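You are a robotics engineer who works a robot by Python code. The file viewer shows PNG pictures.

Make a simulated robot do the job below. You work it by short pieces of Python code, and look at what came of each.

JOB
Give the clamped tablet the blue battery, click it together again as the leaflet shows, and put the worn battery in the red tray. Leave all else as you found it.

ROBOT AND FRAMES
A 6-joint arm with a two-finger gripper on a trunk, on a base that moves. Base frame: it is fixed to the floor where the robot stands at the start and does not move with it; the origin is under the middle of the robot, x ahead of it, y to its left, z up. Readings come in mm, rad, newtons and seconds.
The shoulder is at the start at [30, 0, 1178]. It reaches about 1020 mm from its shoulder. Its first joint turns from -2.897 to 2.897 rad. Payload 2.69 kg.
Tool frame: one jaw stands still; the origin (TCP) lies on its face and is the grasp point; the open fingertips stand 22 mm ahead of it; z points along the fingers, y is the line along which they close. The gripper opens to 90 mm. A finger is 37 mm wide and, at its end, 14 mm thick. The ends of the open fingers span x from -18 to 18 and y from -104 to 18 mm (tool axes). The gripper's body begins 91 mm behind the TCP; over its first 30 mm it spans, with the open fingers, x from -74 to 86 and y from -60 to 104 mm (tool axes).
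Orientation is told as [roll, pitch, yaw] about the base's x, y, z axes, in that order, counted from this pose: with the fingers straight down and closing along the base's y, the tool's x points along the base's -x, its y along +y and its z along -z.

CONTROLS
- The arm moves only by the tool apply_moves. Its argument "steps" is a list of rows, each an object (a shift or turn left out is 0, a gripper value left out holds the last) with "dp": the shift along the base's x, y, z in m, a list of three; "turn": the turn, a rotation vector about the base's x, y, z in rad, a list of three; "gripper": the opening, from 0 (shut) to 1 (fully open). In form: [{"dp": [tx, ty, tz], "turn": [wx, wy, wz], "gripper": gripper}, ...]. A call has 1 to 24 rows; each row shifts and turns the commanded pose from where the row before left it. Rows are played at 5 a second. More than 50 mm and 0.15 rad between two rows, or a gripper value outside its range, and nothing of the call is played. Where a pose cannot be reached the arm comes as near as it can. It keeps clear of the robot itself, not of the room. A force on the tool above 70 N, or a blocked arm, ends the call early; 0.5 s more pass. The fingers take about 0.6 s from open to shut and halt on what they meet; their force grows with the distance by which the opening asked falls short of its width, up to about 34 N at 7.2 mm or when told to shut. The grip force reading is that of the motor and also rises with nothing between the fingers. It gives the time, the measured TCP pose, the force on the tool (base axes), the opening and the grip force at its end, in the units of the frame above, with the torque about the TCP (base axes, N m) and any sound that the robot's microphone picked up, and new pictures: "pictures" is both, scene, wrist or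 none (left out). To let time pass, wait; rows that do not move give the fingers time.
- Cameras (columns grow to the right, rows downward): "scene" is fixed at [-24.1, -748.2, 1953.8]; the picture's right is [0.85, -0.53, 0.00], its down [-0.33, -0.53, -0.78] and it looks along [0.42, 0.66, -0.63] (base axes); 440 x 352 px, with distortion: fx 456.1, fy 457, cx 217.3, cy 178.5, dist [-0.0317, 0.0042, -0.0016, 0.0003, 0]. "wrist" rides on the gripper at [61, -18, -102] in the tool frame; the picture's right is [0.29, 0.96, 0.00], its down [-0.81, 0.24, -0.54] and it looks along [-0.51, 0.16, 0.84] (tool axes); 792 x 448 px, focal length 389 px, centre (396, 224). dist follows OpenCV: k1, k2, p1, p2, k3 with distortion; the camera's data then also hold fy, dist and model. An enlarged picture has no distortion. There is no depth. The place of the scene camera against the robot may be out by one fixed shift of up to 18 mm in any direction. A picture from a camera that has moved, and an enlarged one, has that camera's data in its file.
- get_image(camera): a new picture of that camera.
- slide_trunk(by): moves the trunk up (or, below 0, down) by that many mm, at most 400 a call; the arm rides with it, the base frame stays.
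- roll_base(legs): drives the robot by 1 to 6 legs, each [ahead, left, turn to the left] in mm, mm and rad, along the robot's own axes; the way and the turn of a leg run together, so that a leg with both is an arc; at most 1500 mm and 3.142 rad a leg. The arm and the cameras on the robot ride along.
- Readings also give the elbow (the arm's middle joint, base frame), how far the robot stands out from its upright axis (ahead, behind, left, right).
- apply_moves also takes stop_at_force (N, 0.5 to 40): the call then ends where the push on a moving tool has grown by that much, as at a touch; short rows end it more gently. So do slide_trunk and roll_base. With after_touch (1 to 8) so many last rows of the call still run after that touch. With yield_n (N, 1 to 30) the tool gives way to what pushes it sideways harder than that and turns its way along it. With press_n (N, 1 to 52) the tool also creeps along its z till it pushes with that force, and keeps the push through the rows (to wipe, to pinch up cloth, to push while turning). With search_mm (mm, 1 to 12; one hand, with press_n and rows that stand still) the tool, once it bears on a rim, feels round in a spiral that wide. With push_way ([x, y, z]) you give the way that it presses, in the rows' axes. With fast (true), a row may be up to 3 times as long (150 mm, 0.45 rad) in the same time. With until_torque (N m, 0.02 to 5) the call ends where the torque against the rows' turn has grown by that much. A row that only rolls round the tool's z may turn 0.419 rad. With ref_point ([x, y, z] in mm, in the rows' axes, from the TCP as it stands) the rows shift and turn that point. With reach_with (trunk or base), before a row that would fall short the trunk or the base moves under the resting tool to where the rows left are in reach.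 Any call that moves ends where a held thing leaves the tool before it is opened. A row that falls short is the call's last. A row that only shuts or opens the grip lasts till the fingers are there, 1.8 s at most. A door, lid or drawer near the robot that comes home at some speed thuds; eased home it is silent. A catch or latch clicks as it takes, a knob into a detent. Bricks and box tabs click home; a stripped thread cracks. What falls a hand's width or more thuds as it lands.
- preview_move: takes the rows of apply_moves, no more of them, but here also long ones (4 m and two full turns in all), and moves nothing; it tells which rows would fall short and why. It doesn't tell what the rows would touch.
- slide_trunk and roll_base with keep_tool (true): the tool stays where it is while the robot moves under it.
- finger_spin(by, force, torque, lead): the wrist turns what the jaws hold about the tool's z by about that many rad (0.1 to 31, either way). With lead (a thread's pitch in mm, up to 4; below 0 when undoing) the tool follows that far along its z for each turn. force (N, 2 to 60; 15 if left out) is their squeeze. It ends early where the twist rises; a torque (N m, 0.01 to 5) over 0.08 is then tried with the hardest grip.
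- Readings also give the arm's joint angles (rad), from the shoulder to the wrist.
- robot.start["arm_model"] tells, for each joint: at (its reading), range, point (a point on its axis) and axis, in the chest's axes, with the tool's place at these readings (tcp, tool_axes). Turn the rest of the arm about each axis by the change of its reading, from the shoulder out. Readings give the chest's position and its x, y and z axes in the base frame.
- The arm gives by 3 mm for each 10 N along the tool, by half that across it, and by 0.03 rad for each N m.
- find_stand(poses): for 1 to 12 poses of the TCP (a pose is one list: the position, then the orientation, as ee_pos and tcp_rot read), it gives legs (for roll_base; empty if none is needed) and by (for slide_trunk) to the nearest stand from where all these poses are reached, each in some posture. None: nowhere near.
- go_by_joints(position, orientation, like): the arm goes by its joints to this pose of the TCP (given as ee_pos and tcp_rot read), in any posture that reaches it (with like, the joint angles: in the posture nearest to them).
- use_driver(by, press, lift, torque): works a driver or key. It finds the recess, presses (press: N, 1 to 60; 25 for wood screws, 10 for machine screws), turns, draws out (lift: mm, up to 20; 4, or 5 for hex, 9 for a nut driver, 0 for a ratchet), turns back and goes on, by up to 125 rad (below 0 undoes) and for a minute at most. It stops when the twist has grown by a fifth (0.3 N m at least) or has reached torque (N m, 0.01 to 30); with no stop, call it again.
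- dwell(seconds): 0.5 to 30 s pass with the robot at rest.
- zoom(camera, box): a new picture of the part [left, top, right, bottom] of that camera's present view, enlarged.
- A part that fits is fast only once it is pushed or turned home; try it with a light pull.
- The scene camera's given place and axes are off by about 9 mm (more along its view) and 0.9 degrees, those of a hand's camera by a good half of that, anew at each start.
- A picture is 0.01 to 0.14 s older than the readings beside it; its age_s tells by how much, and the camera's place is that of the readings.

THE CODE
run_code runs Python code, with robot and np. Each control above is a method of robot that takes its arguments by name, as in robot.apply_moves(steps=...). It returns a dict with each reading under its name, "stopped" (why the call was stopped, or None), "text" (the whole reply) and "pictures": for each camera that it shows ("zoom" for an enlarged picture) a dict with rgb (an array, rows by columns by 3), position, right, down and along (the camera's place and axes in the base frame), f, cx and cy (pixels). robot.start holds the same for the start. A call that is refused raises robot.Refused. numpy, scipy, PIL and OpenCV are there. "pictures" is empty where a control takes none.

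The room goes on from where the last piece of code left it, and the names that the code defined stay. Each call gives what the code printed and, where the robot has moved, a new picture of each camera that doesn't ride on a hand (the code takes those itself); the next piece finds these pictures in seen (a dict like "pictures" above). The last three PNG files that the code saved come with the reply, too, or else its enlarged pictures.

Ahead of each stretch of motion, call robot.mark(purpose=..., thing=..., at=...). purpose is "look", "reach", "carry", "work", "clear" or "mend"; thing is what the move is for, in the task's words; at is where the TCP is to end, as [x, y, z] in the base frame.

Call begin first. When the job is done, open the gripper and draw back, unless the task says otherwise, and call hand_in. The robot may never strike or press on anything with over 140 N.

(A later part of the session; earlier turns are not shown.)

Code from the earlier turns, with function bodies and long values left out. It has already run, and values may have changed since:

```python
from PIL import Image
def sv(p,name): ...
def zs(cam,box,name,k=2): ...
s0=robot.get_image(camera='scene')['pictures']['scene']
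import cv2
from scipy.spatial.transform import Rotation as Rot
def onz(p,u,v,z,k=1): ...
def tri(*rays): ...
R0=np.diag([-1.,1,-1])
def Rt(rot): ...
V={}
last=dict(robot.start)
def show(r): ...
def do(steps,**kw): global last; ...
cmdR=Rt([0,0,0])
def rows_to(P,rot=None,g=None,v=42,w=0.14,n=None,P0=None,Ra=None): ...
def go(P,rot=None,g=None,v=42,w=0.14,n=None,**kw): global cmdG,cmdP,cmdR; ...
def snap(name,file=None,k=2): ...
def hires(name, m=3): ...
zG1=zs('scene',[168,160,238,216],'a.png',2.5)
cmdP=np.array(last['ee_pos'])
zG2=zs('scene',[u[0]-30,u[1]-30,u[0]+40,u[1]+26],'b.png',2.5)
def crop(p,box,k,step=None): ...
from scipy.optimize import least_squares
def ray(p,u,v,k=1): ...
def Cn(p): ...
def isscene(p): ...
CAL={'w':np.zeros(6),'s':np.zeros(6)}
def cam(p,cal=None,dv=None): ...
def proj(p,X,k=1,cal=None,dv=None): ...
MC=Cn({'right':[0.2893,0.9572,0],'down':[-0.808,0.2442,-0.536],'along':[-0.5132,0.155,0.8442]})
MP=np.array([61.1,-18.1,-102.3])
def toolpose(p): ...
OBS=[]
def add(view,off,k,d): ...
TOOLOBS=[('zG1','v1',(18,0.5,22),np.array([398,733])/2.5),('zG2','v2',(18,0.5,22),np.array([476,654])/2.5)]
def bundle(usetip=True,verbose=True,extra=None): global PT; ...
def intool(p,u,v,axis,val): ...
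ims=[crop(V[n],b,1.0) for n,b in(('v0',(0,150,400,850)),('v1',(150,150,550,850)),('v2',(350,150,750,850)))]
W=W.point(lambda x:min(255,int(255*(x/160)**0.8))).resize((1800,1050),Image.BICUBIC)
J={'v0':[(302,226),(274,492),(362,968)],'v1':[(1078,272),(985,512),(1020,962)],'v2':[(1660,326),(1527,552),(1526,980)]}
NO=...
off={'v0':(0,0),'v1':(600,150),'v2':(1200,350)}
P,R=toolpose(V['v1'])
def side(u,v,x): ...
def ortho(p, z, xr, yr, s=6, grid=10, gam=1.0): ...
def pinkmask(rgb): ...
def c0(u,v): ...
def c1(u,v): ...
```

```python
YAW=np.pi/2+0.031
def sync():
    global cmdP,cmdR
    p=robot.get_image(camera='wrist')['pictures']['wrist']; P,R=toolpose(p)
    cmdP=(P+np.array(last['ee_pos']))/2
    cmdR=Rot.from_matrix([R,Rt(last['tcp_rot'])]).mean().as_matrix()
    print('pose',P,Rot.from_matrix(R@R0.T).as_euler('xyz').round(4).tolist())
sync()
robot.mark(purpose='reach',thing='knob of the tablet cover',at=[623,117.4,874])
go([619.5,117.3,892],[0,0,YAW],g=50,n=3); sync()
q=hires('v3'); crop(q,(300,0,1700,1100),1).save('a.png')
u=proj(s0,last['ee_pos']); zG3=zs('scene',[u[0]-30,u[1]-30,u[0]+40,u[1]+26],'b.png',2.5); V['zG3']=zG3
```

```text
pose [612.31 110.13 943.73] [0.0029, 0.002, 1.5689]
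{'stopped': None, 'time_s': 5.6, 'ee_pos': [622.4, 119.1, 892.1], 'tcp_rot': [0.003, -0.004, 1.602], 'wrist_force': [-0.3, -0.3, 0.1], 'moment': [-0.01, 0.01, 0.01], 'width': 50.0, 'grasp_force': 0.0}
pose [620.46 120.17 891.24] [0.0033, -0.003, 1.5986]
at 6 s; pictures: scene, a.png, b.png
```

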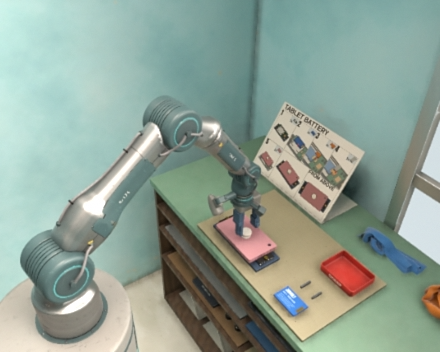

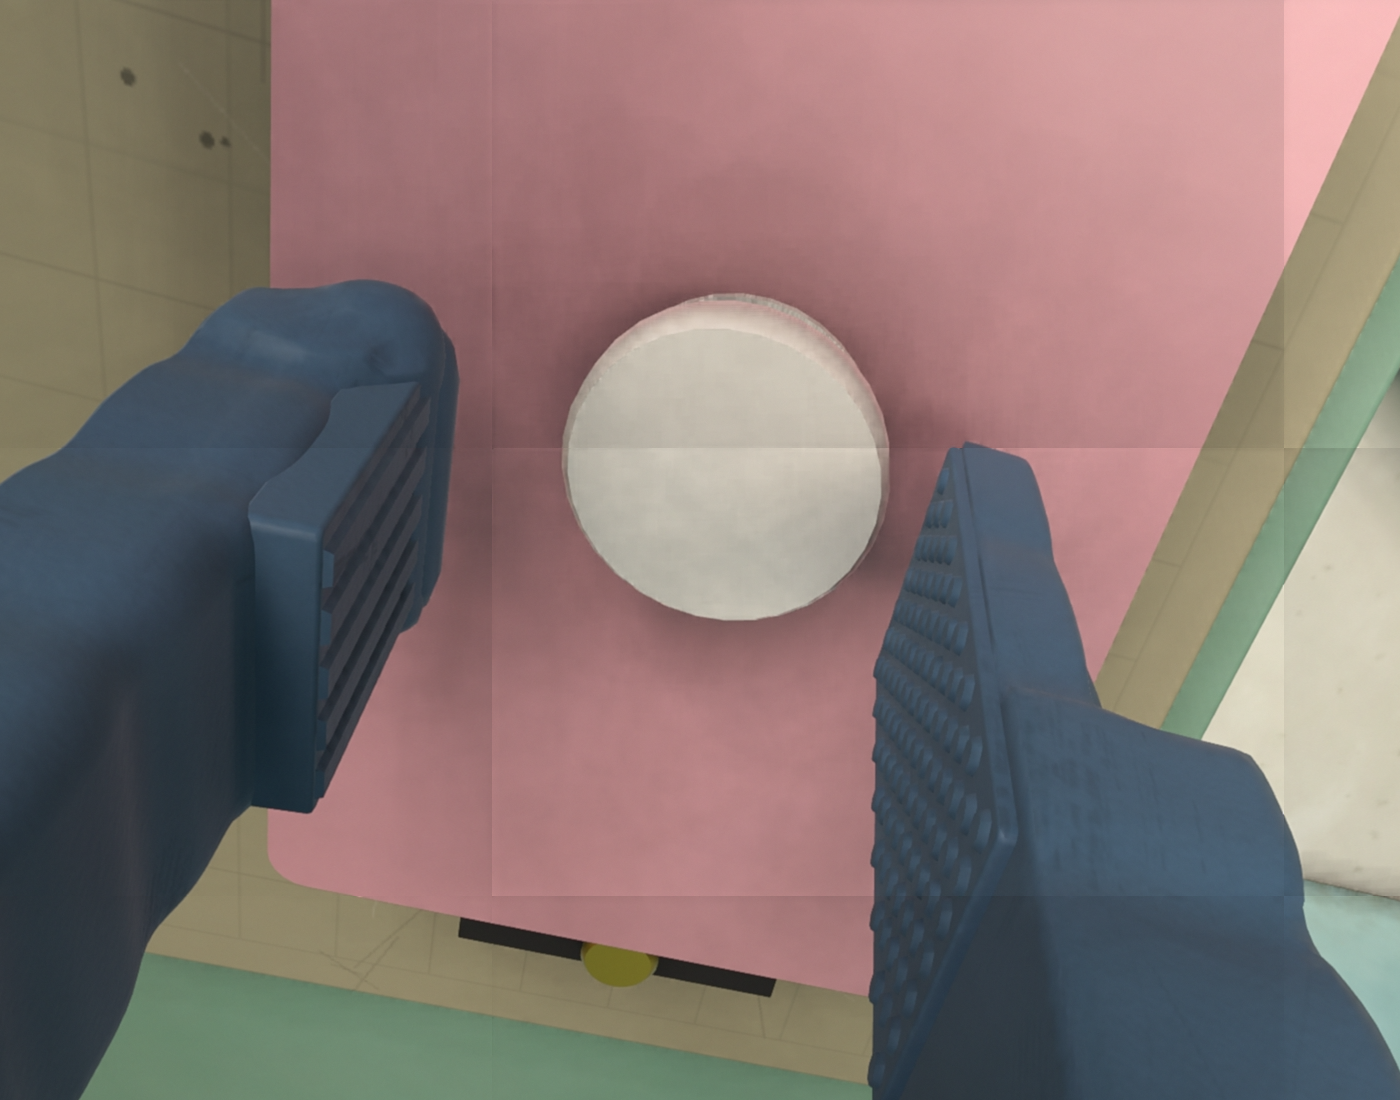

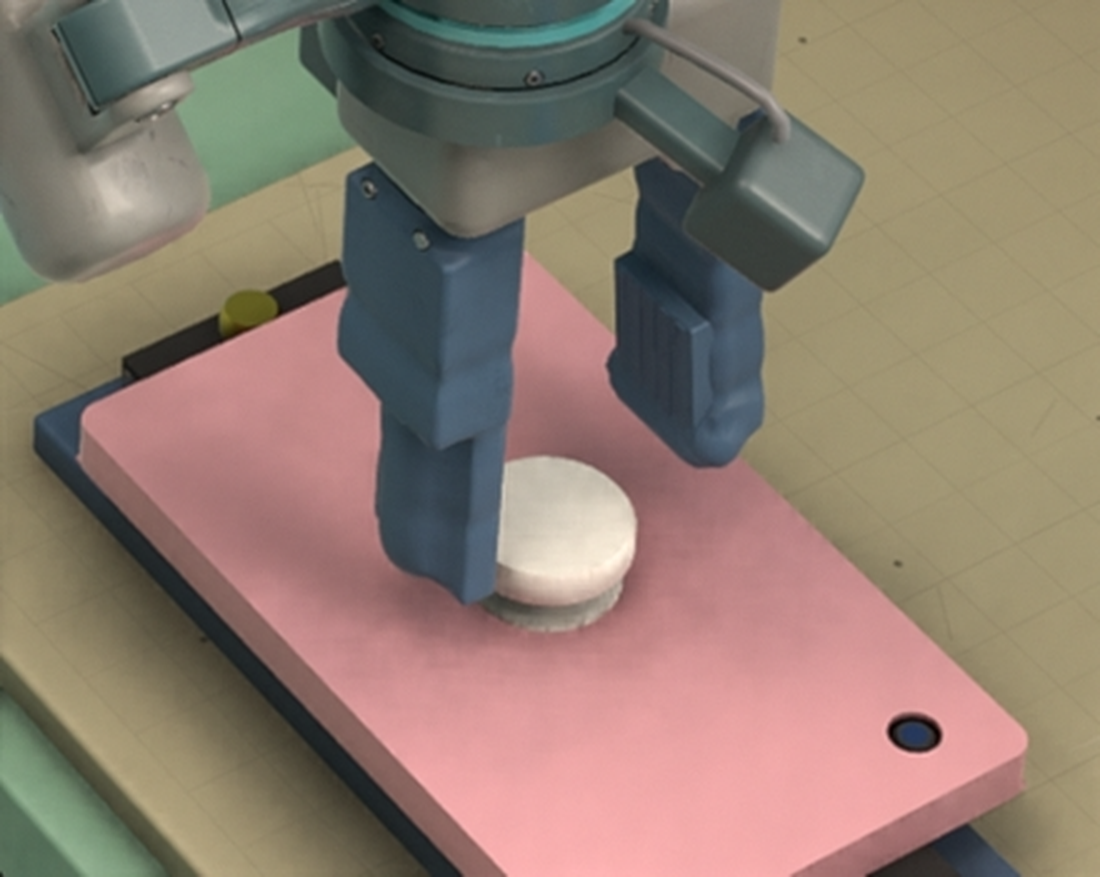

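```python
def eul(R): return Rot.from_matrix(R@R0.T).as_euler('xyz').round(4).tolist()
P,R=toolpose(V['v3']); print(P,eul(R))
for i in range(3):
    r=robot.get_image(camera='wrist'); P,R=toolpose(r['pictures']['wrist']); print(P,eul(R))
V['v3a']=V['v3']; q=hires('v3')
def blob(p,u,v,r=16):
    g=cv2.cvtColor(p['rgb'],cv2.COLOR_RGB2GRAY).astype(float); u=int(u);v=int(v); a=cv2.GaussianBlur(g[v-r:v+r,u-r:u+r],(0,0),1); w=np.clip((np.median(a)+a.min())/2-a,0,None)
    yy,xx=np.mgrid[v-r:v+r,u-r:u+r]; return ((w*xx).sum()/w.sum()+.5,(w*yy).sum()/w.sum()+.5)
print(blob(V['v3a'],427,77),blob(V['v3'],427,77),proj(V['v3'],PT['s7']))
for n,u in dict(knob=(1024,474),cA=(1072,997),cB=(758,936)).items(): print(n,proj(V['v3a'],PT[n]),u)
print(robot.preview_move(steps=[{'dp':[0,0,0]}]))
```

```text
[620.46 120.17 891.24] [0.0033, -0.003, 1.5986]
[620.46 120.17 891.24] [0.0033, -0.003, 1.5986]
[620.46 120.17 891.24] [0.0033, -0.003, 1.5986]
[620.46 120.17 891.24] [0.0033, -0.003, 1.5986]
(np.float64(427.92136749556914), np.float64(77.44475908628102)) (np.float64(427.9140075135334), np.float64(77.44133635091912)) [418.27  68.6 ]
knob [1020.21  471.13] (1024, 474)
cA [1069.45  994.44] (1072, 997)
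cB [754.01 935.25] (758, 936)
{'stopped': None, 'text': 'every row is in reach', 'every row is in reach': '', 'pictures': {}}
at 6 s; pictures: scene, 079_zoom.png, 080_zoom.png, 081_zoom.png
```

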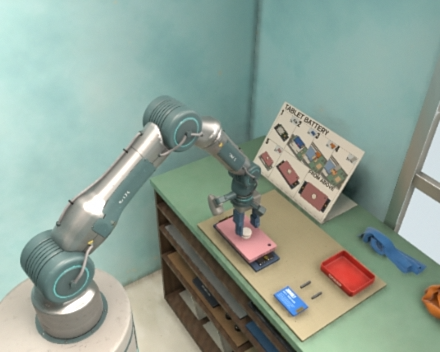

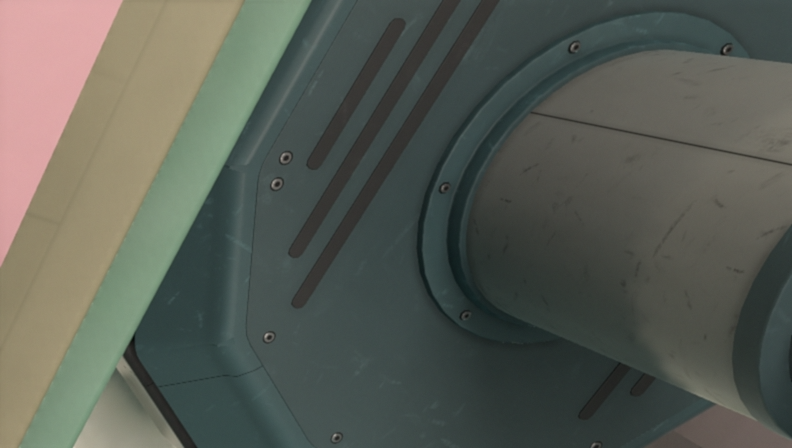

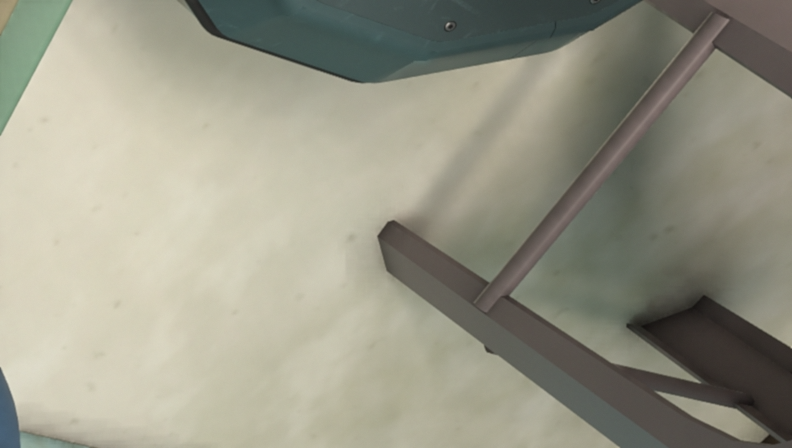

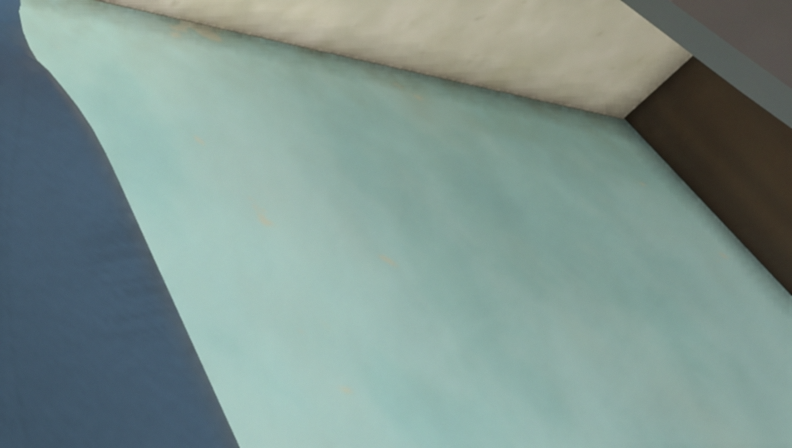

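```python
add('v3',(0,0),1,dict(knob=(1024,474),cA=(1072,997),cB=(758,936),s7=blob(V['v3'],427,77),s8=blob(V['v3'],506,140,11)))
add('v2',(0,0),1,dict(s8=blob(V['v2'],593,156,9)))
TOOLOBS.append(('zG3','v3',(14.3,1,22),np.array([496,592])/2.5))
def truetool(p,cal=None,dv=None):
    # tool pose incl. this view's own correction
    z={'w':np.zeros(6),'s':np.zeros(6)}; o,C=cam(p,z,dv); R=C@MC.T; return o-R@MP,R
def projtool(q,cal=None,m=3):
    c=(cal or CAL)['w']; o=MP+MC@c[:3]; C=MC@Rot.from_rotvec(c[3:]).as_matrix(); d=(np.array(q,float)-o)@C
    return np.stack([396+389.3*d[...,0]/d[...,2],224+389.3*d[...,1]/d[...,2]],-1)*m
EXTRA=[]
def bundle(verbose=True):
    global PT,ZM
    cnt={}
    for o in OBS: cnt[o[1]]=cnt.get(o[1],0)+1
    names=sorted(n for n in cnt if cnt[n]>1); obs=[o for o in OBS if o[1] in names]; wv=sorted({o[0] for o in obs if not isscene(V[o[0]])})
    X0=[PT[nm] if nm in PT else tri(*[ray(V[v],*u) for v,n,u in obs if n==nm])[0] for nm in names]
    x0=np.concatenate([CAL['w'],CAL['s'],[812,14.2,-45.5,1.3],np.zeros(6*len(wv)),np.ravel(X0)])
    def un(x): return {'w':x[:6],'s':x[6:12]},x[12:16],dict(zip(wv,x[16:16+6*len(wv)].reshape(-1,6))),dict(zip(names,x[16+6*len(wv):].reshape(-1,3)))
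    def f(x):
        cal,(zm,h,zb,yp),dv,pt=un(x); r=[]
        cams={v:cam(V[v],cal,dv.get(v,np.zeros(6))) for v in {o[0] for o in obs}}
        for v,n,u in obs:
            o,C=cams[v]; q=(pt[n]-o)@C; p=V[v]; s=(0.7 if isscene(p) else 1.2); r+=[(p['cx']+p['f']*q[0]/q[2]-u[0])/s,(p['cy']+p['f']*q[1]/q[2]-u[1])/s]
        for v,w,q,u in TOOLOBS:
            P,R=truetool(V[w],cal,dv[w]); r+=list((proj(V[v],P+R@q,1,cal,np.zeros(6))-u)/1.5)
        for q,u in [((h,yp,22),(1251,449)),((-h,yp,22),(1176,655)),((h,yp,zb),(1302,835)),((-h,yp,zb),(1176,1115))]: r+=list((projtool(q,cal)-u)/4)
        r+=[(yp-1.2)/.5]+list(cal['w']/[3,3,3,.006,.006,.006])+list(cal['s']/[12,12,12,.01,.01,.01])
        for d in dv.values(): r+=list(d/[.5,.5,.5,.0015,.0015,.0015])
        r+=[(pt[n][2]-zm)/0.2 for n in names if n[0]=='s']+[(pt['cA'][2]-pt['cB'][2])/.2]
        for e in EXTRA: r+=e(pt,zm)
        return np.array(r)
    s=least_squares(f,x0,x_scale='jac',loss='soft_l1',f_scale=2,max_nfev=25); cal,g,dv,pt=un(s.x); sd=np.sqrt(np.diag(np.linalg.inv(s.jac.T@s.jac)))
    CAL.update(cal); PT=pt; ZM=g[0]
    for v in wv: V[v]['dv']=dv[v]
    print('cost',round(s.cost,1),'w',cal['w'][:3],cal['w'][3:]*1000,'sd',sd[:3],sd[3:6]*1000,'s',cal['s'][:3],cal['s'][3:]*1000,'zm..',g,sd[12])
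    if verbose:
        for n in names: print(n,pt[n],[(v,(proj(V[v],pt[n])-u).round(1).tolist()) for v,m,u in obs if m==n])
bundle()
for v in('v0','v1','v2','v3'):
    P,R=truetool(V[v]); print(v,P,eul(R),V[v]['ee'],toolpose(V[v])[0])
print('knob in tool',R.T@(PT['knob']-P))
```

```text
cost 12.5 w [-1.82  1.44  0.82] [ 0.32 -0.9   8.94] sd [0.54 0.46 1.34] [2.01 2.02 2.62] s [ 1.21 -1.29  0.57] [  6.76   1.83 -12.38] zm.. [812.6   14.39 -45.2    1.46] 1.0939546718201054
brass [638.75 227.68 842.73] [('v0', [0.2, -0.2]), ('v1', [-0.4, 0.5]), ('v2', [0.3, 0.6]), ('zG2', [0.4, 0.6])]
cA [608.62 234.29 836.46] [('v0', [-0.6, 0.6]), ('v1', [0.4, 0.3]), ('v2', [0.1, -0.2]), ('zG2', [-0.4, -0.7]), ('v3', [0.1, -0.8])]
cB [668.44 236.42 836.47] [('v0', [-0.2, -0.4]), ('v1', [0.5, -0.4]), ('v2', [-0.8, -0.1]), ('zG2', [0.2, 0.3]), ('v3', [0.1, 0.5])]
knob [642.83 117.29 868.32] [('v0', [0.1, 0.4]), ('v2', [-0.2, -0.3]), ('zG2', [0.7, 0.7]), ('v3', [0.2, 0.8])]
lens [683.23  38.91 851.07] [('v0', [-0.0, -0.0]), ('zT', [0.0, -0.0])]
s1 [590.64 170.85 812.62] [('v0', [0.3, -0.4]), ('v1', [-0.2, -0.1]), ('zG2', [0.0, -0.0])]
s2 [790.52 264.21 812.62] [('v0', [0.4, -0.3]), ('v1', [-0.3, -0.1])]
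s3 [823.05 263.94 812.61] [('v0', [0.2, 0.1]), ('v1', [-0.0, -0.2])]
s4 [803.18 123.13 812.62] [('v2', [-0.0, -0.0]), ('zG2', [-0.0, 0.1]), ('v0', [0.3, -0.0])]
s7 [735.71 109.99 812.58] [('v2', [0.5, 0.6]), ('zG2', [-0.1, -0.2]), ('v3', [-0.3, -0.6])]
s8 [725.17 115.02 812.6 ] [('v3', [-0.2, 0.0]), ('v2', [0.2, -0.0])]
sfar [902.58 294.56 812.56] [('v0', [-0.9, 0.8]), ('v1', [0.3, -0.2]), ('zG2', [-0.1, -0.2])]
sgrid [558.96 273.21 812.61] [('v0', [-0.2, -0.9]), ('v1', [-0.3, 0.6])]
v0 [ 298.82  359.18 1077.5 ] [-0.0023, 0.0022, -0.0016] [ 298.5  359.6 1077.4] [ 299.04  359.45 1077.66]
v1 [ 495.87  200.95 1016.2 ] [-0.002, 0.0029, 0.7854] [ 496.6  200.8 1016.9] [ 495.64  200.44 1016.03]
v2 [612.04 110.24 943.5 ] [0.0037, 0.0014, 1.5691] [612.3 110.2 943.4] [612.31 110.13 943.73]
v3 [620.72 119.84 891.5 ] [0.0023, -0.0022, 1.5985] [622.4 119.1 892.1] [620.46 120.17 891.24]
knob in tool [  3.21 -22.08  23.12]
at 6 s; pictures: none, as the robot has not moved
```

```python
def row(d=(0,0,0),t=None,g=None):
    r={'dp':[x/1000 for x in d]}
    if t is not None: r['turn']=[float(x) for x in t]
    if g is not None: r['gripper']=g/90
    return r
r=do([row((0.4,-1.5,-8),g=46),row((0.4,-1.5,-8))]+[row((0,0,-1))]*5,stop_at_force=3); sync()
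q=hires('v4'); crop(q,(300,0,1700,1100),1).save('a.png')
```

```text
{'stopped': "stopped in row 7: the force on the tool changed by as much as was asked; the commanded pose now lies on the row's line, as far along as the tool got", 'time_s': 8.1, 'ee_pos': [622.5, 117.2, 873.5], 'tcp_rot': [-0.005, 0.002, 1.601], 'wrist_force': [0.4, -0.5, 1.4], 'moment': [0.0, -0.01, -0.03], 'width': 45.8, 'grasp_force': 0.1}
    ["stopped in row 7: the force on the tool changed by as much as was asked; the commanded pose now lies on the row's line, as far along as the tool got"]
pose [623.68 117.32 873.04] [-0.0054, 0.0026, 1.5984]
at 8 s; pictures: scene, a.png
```

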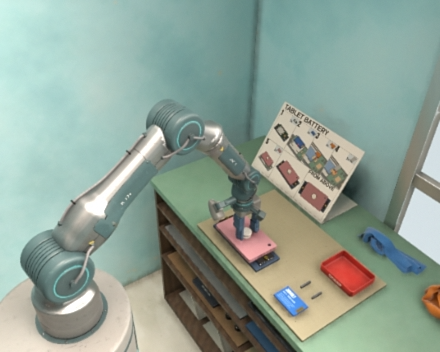

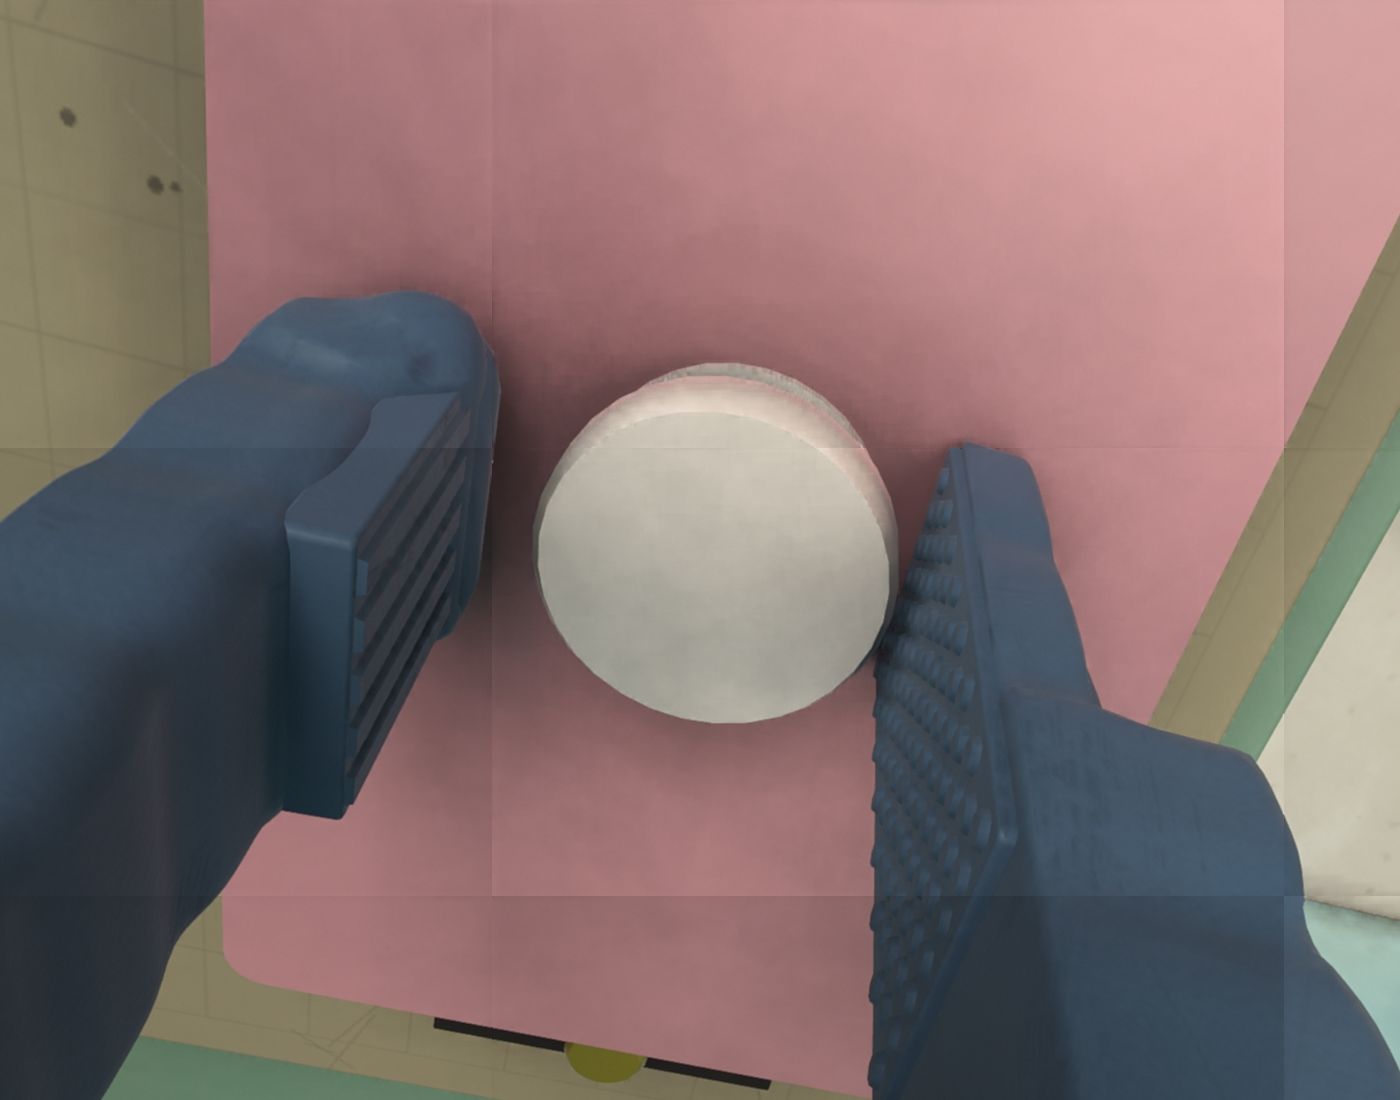

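```python
add('v4',(0,0),1,dict(knob=(1014,567),cA=(1068,1089),cB=(734,1027),s7=blob(V['v4'],368,117),s8=blob(V['v4'],455,185,12)))
r=do([row((0.3,0,0.7),g=36),row(g=0),row()]); sync()
q=hires('v5'); crop(q,(300,0,1700,1100),1).save('a.png')
u=proj(s0,last['ee_pos']); z=zs('scene',[u[0]-30,u[1]-25,u[0]+40,u[1]+31],'b.png',2.5); V['zG5']=z
```

```text
{'stopped': None, 'time_s': 9.5, 'ee_pos': [625.6, 117.4, 873.1], 'tcp_rot': [-0.003, 0.003, 1.601], 'wrist_force': [5.8, -0.5, -0.6], 'moment': [0.01, 0.06, 0.0], 'width': 36.5, 'grasp_force': 32.8}
    ['mean force: [6.55, 0.19, 0.58]']
pose [625.27 117.74 873.09] [-0.0026, 0.0043, 1.5989]
at 10 s; pictures: scene, a.png, b.png
```

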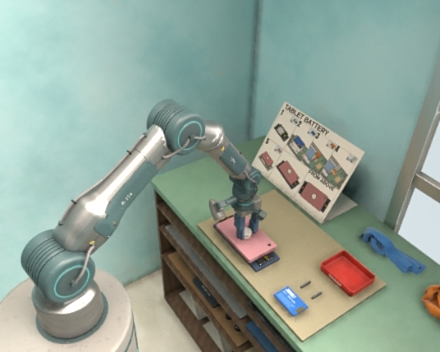

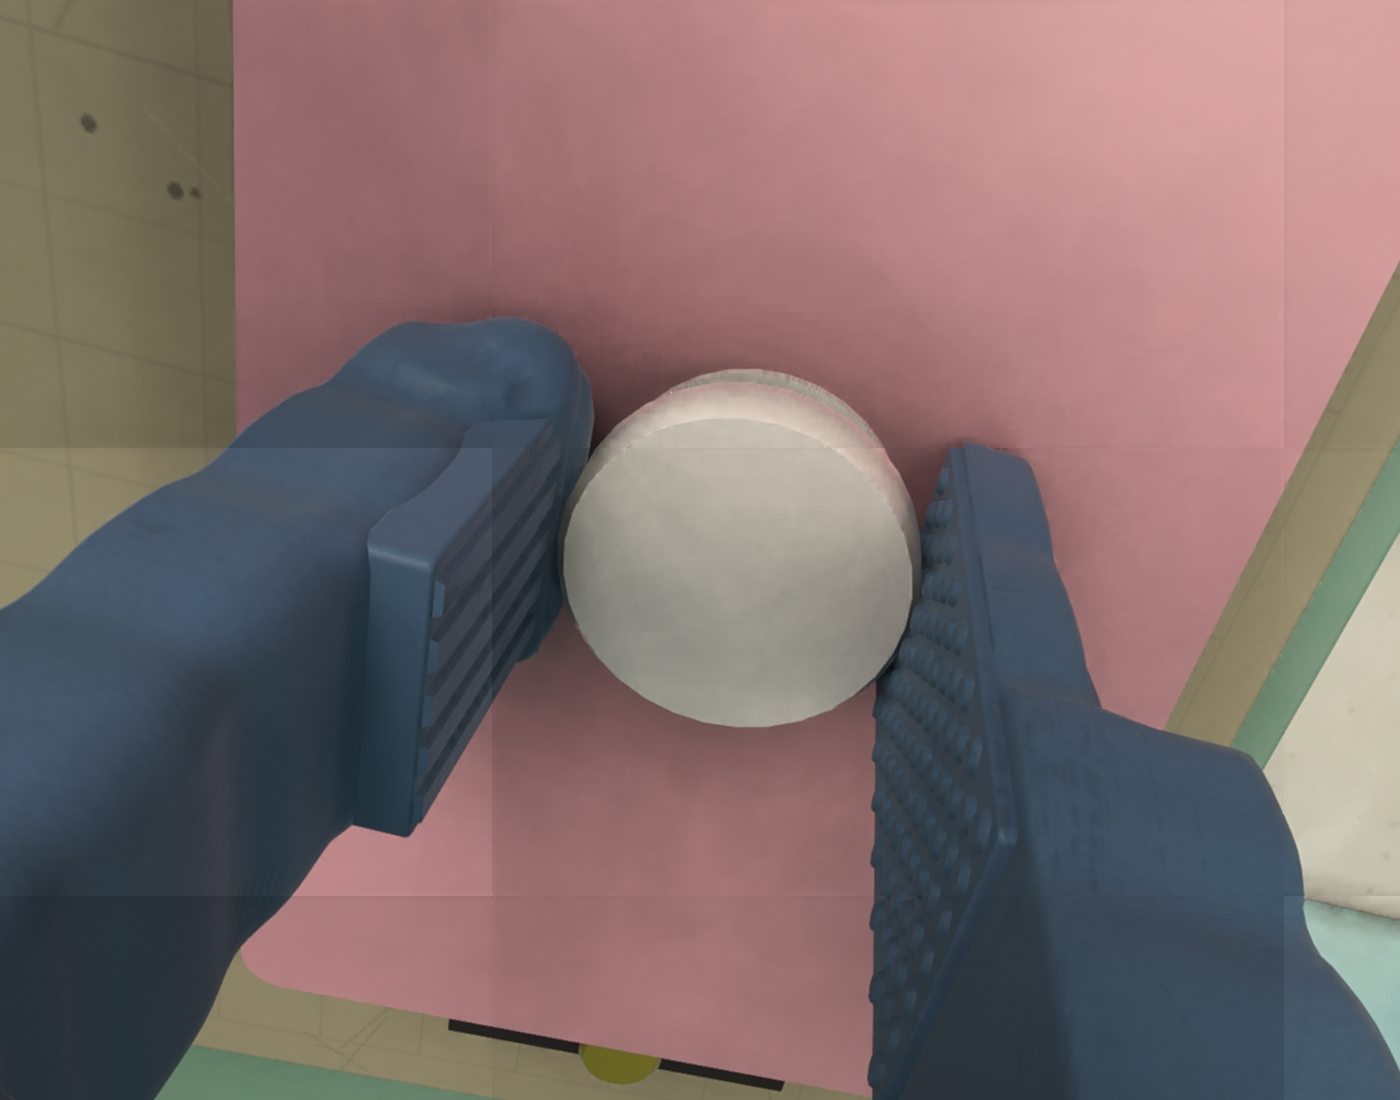

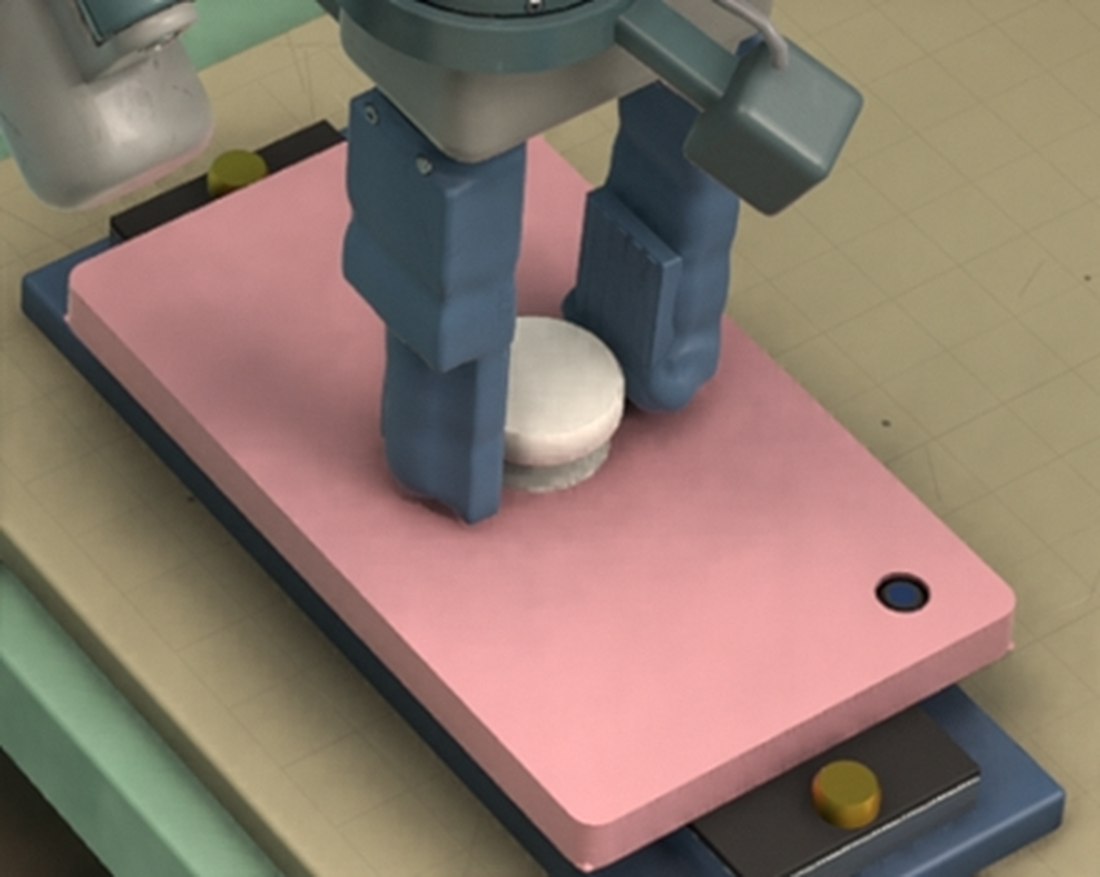

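```python
add('v5',(0,0),1,dict(knob=(1038,572),cA=(1082,1090),cB=(749,1029),s7=blob(V['v5'],389,123),s8=blob(V['v5'],475,190,12)))
robot.mark(purpose='work',thing='tablet cover',at=[625.5,117.5,885])
r=do([row((1,0,1))]+[row((0,0,1.5))]*6+[row(),row()]); sync()
q=hires('v6'); crop(q,(300,0,1700,1100),1).save('a.png')
u=proj(s0,last['ee_pos']); z=zs('scene',[u[0]-35,u[1]-25,u[0]+45,u[1]+39],'b.png',2.5)
```

```text
{'stopped': None, 'time_s': 11.4, 'ee_pos': [625.0, 117.8, 885.2], 'tcp_rot': [-0.003, 0.003, 1.601], 'wrist_force': [-0.4, 0.3, 0.2], 'moment': [0.02, 0.01, 0.01], 'width': 36.5, 'grasp_force': 32.7}
    ['mean force: [0.26, 0.27, -0.49]', 'heard: pop']
pose [624.24 117.19 884.55] [-0.0018, 0.0036, 1.5997]
at 11 s; pictures: scene, a.png, b.png
```

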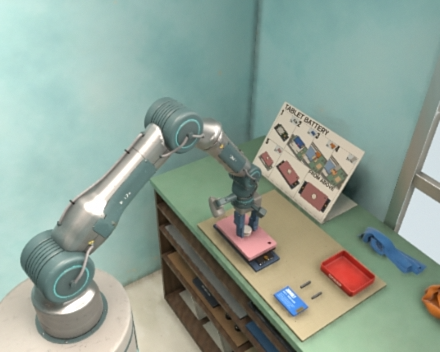

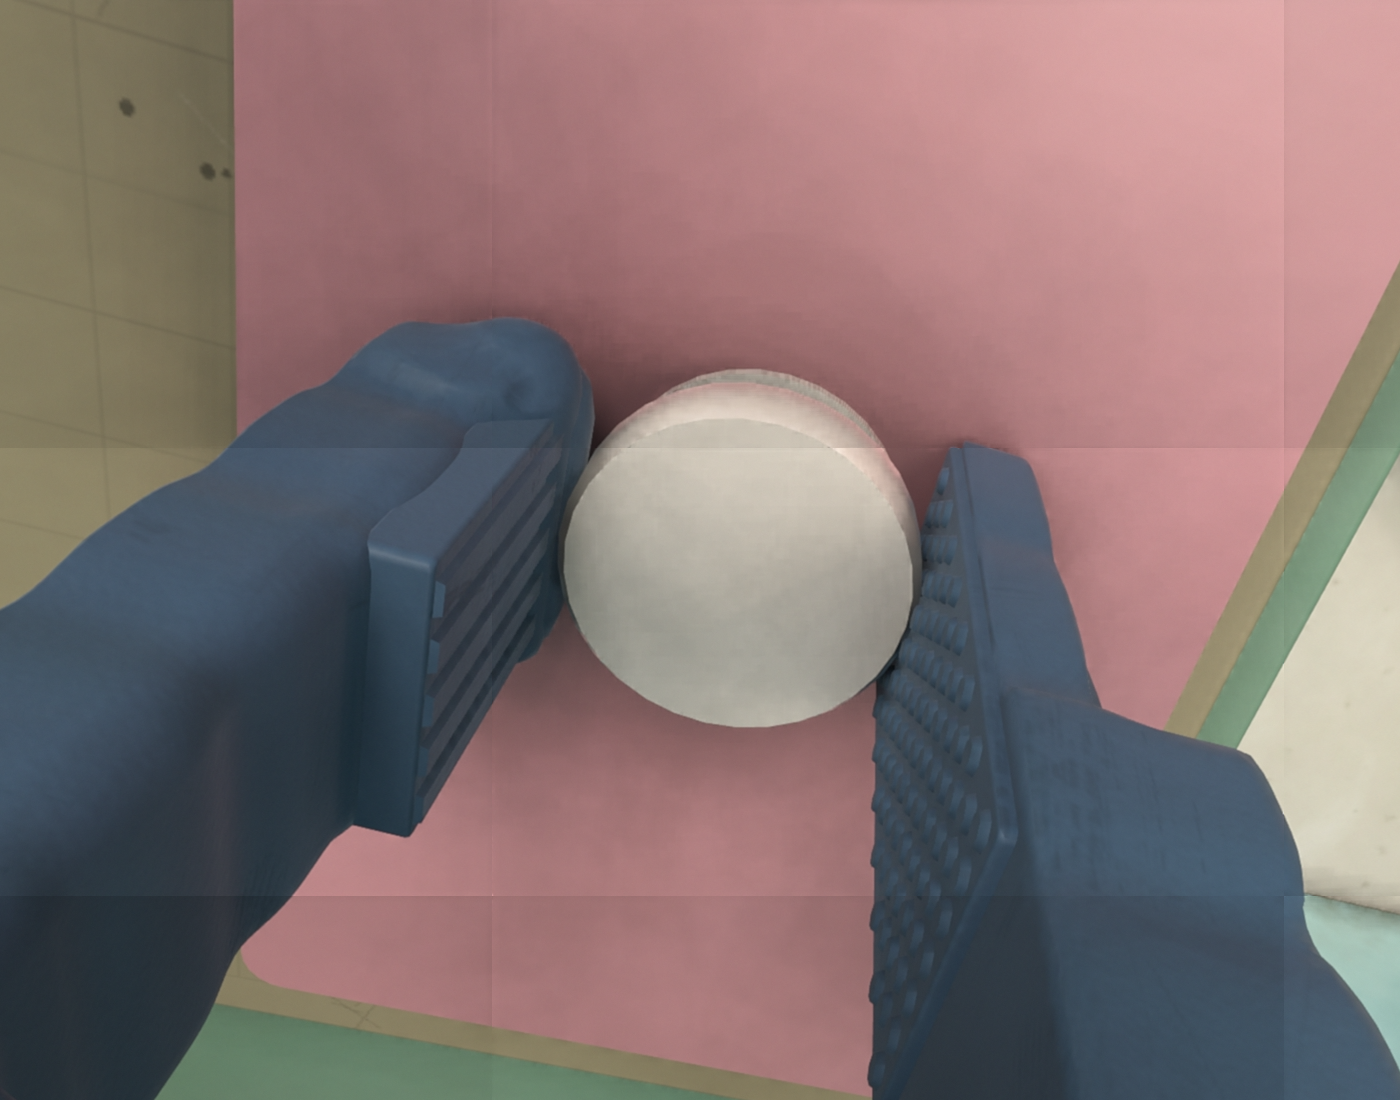

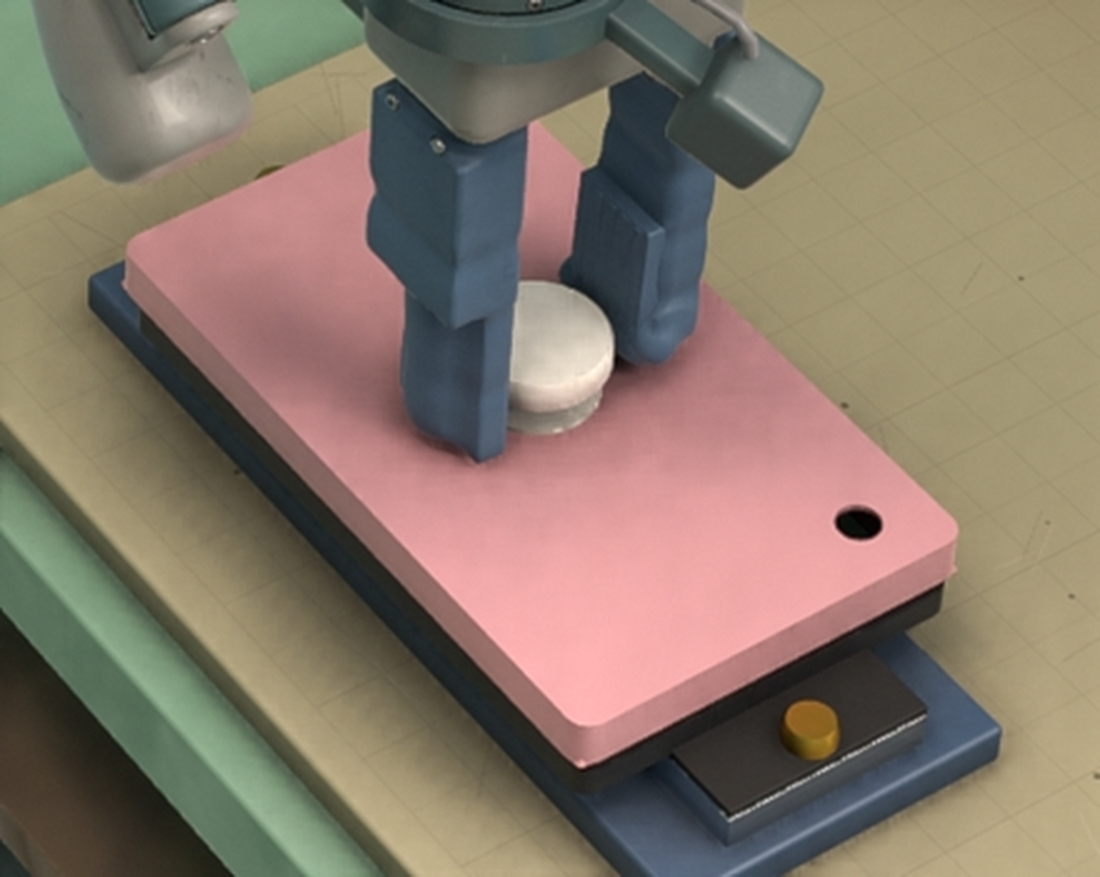

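```python
robot.mark(purpose='carry',thing='tablet cover',at=[777,135,847])
r=do([row((0,0,10)),row((12,1,12)),row((30,4,4)),row((38,5,0)),row((38,5,-4)),row((25,2,-14)),row((9,1,-22)),row((0,0,-16))]); sync()
r=do([row((0,0,-2))]*7,stop_at_force=3); sync()
q=hires('v7'); crop(q,(0,0,2376,1344),.6).save('a.png')
z=zs('scene',[208,205,288,275],'b.png',2.5); V['zT2']=z
z=zs('scene',[232,226,282,266],'c.png',2.5); V['zT3']=z
```

```text
{'stopped': 'stopped in row 4: the held thing left the tool; the commanded pose is now the measured one', 'time_s': 12.7, 'ee_pos': [695.0, 127.9, 910.2], 'tcp_rot': [0.0, 0.004, 1.6], 'wrist_force': [-0.1, 0.4, 0.1], 'moment': [0.08, -0.04, 0.01], 'width': 0.2, 'grasp_force': 23.6}
    ['stopped in row 4: the held thing left the tool; the commanded pose is now the measured one']
pose [695.28 128.62 910.22] [-0.0007, 0.0044, 1.5988]
{'stopped': None, 'time_s': 14.4, 'ee_pos': [694.8, 128.1, 894.3], 'tcp_rot': [-0.002, 0.004, 1.6], 'wrist_force': [0.2, 0.5, -0.6], 'moment': [-0.01, 0.0, 0.0], 'width': 0.2, 'grasp_force': 23.1}
pose [695.76 128.09 894.73] [-0.0028, 0.0037, 1.5993]
at 14 s; pictures: scene, a.png, b.png, c.png
```

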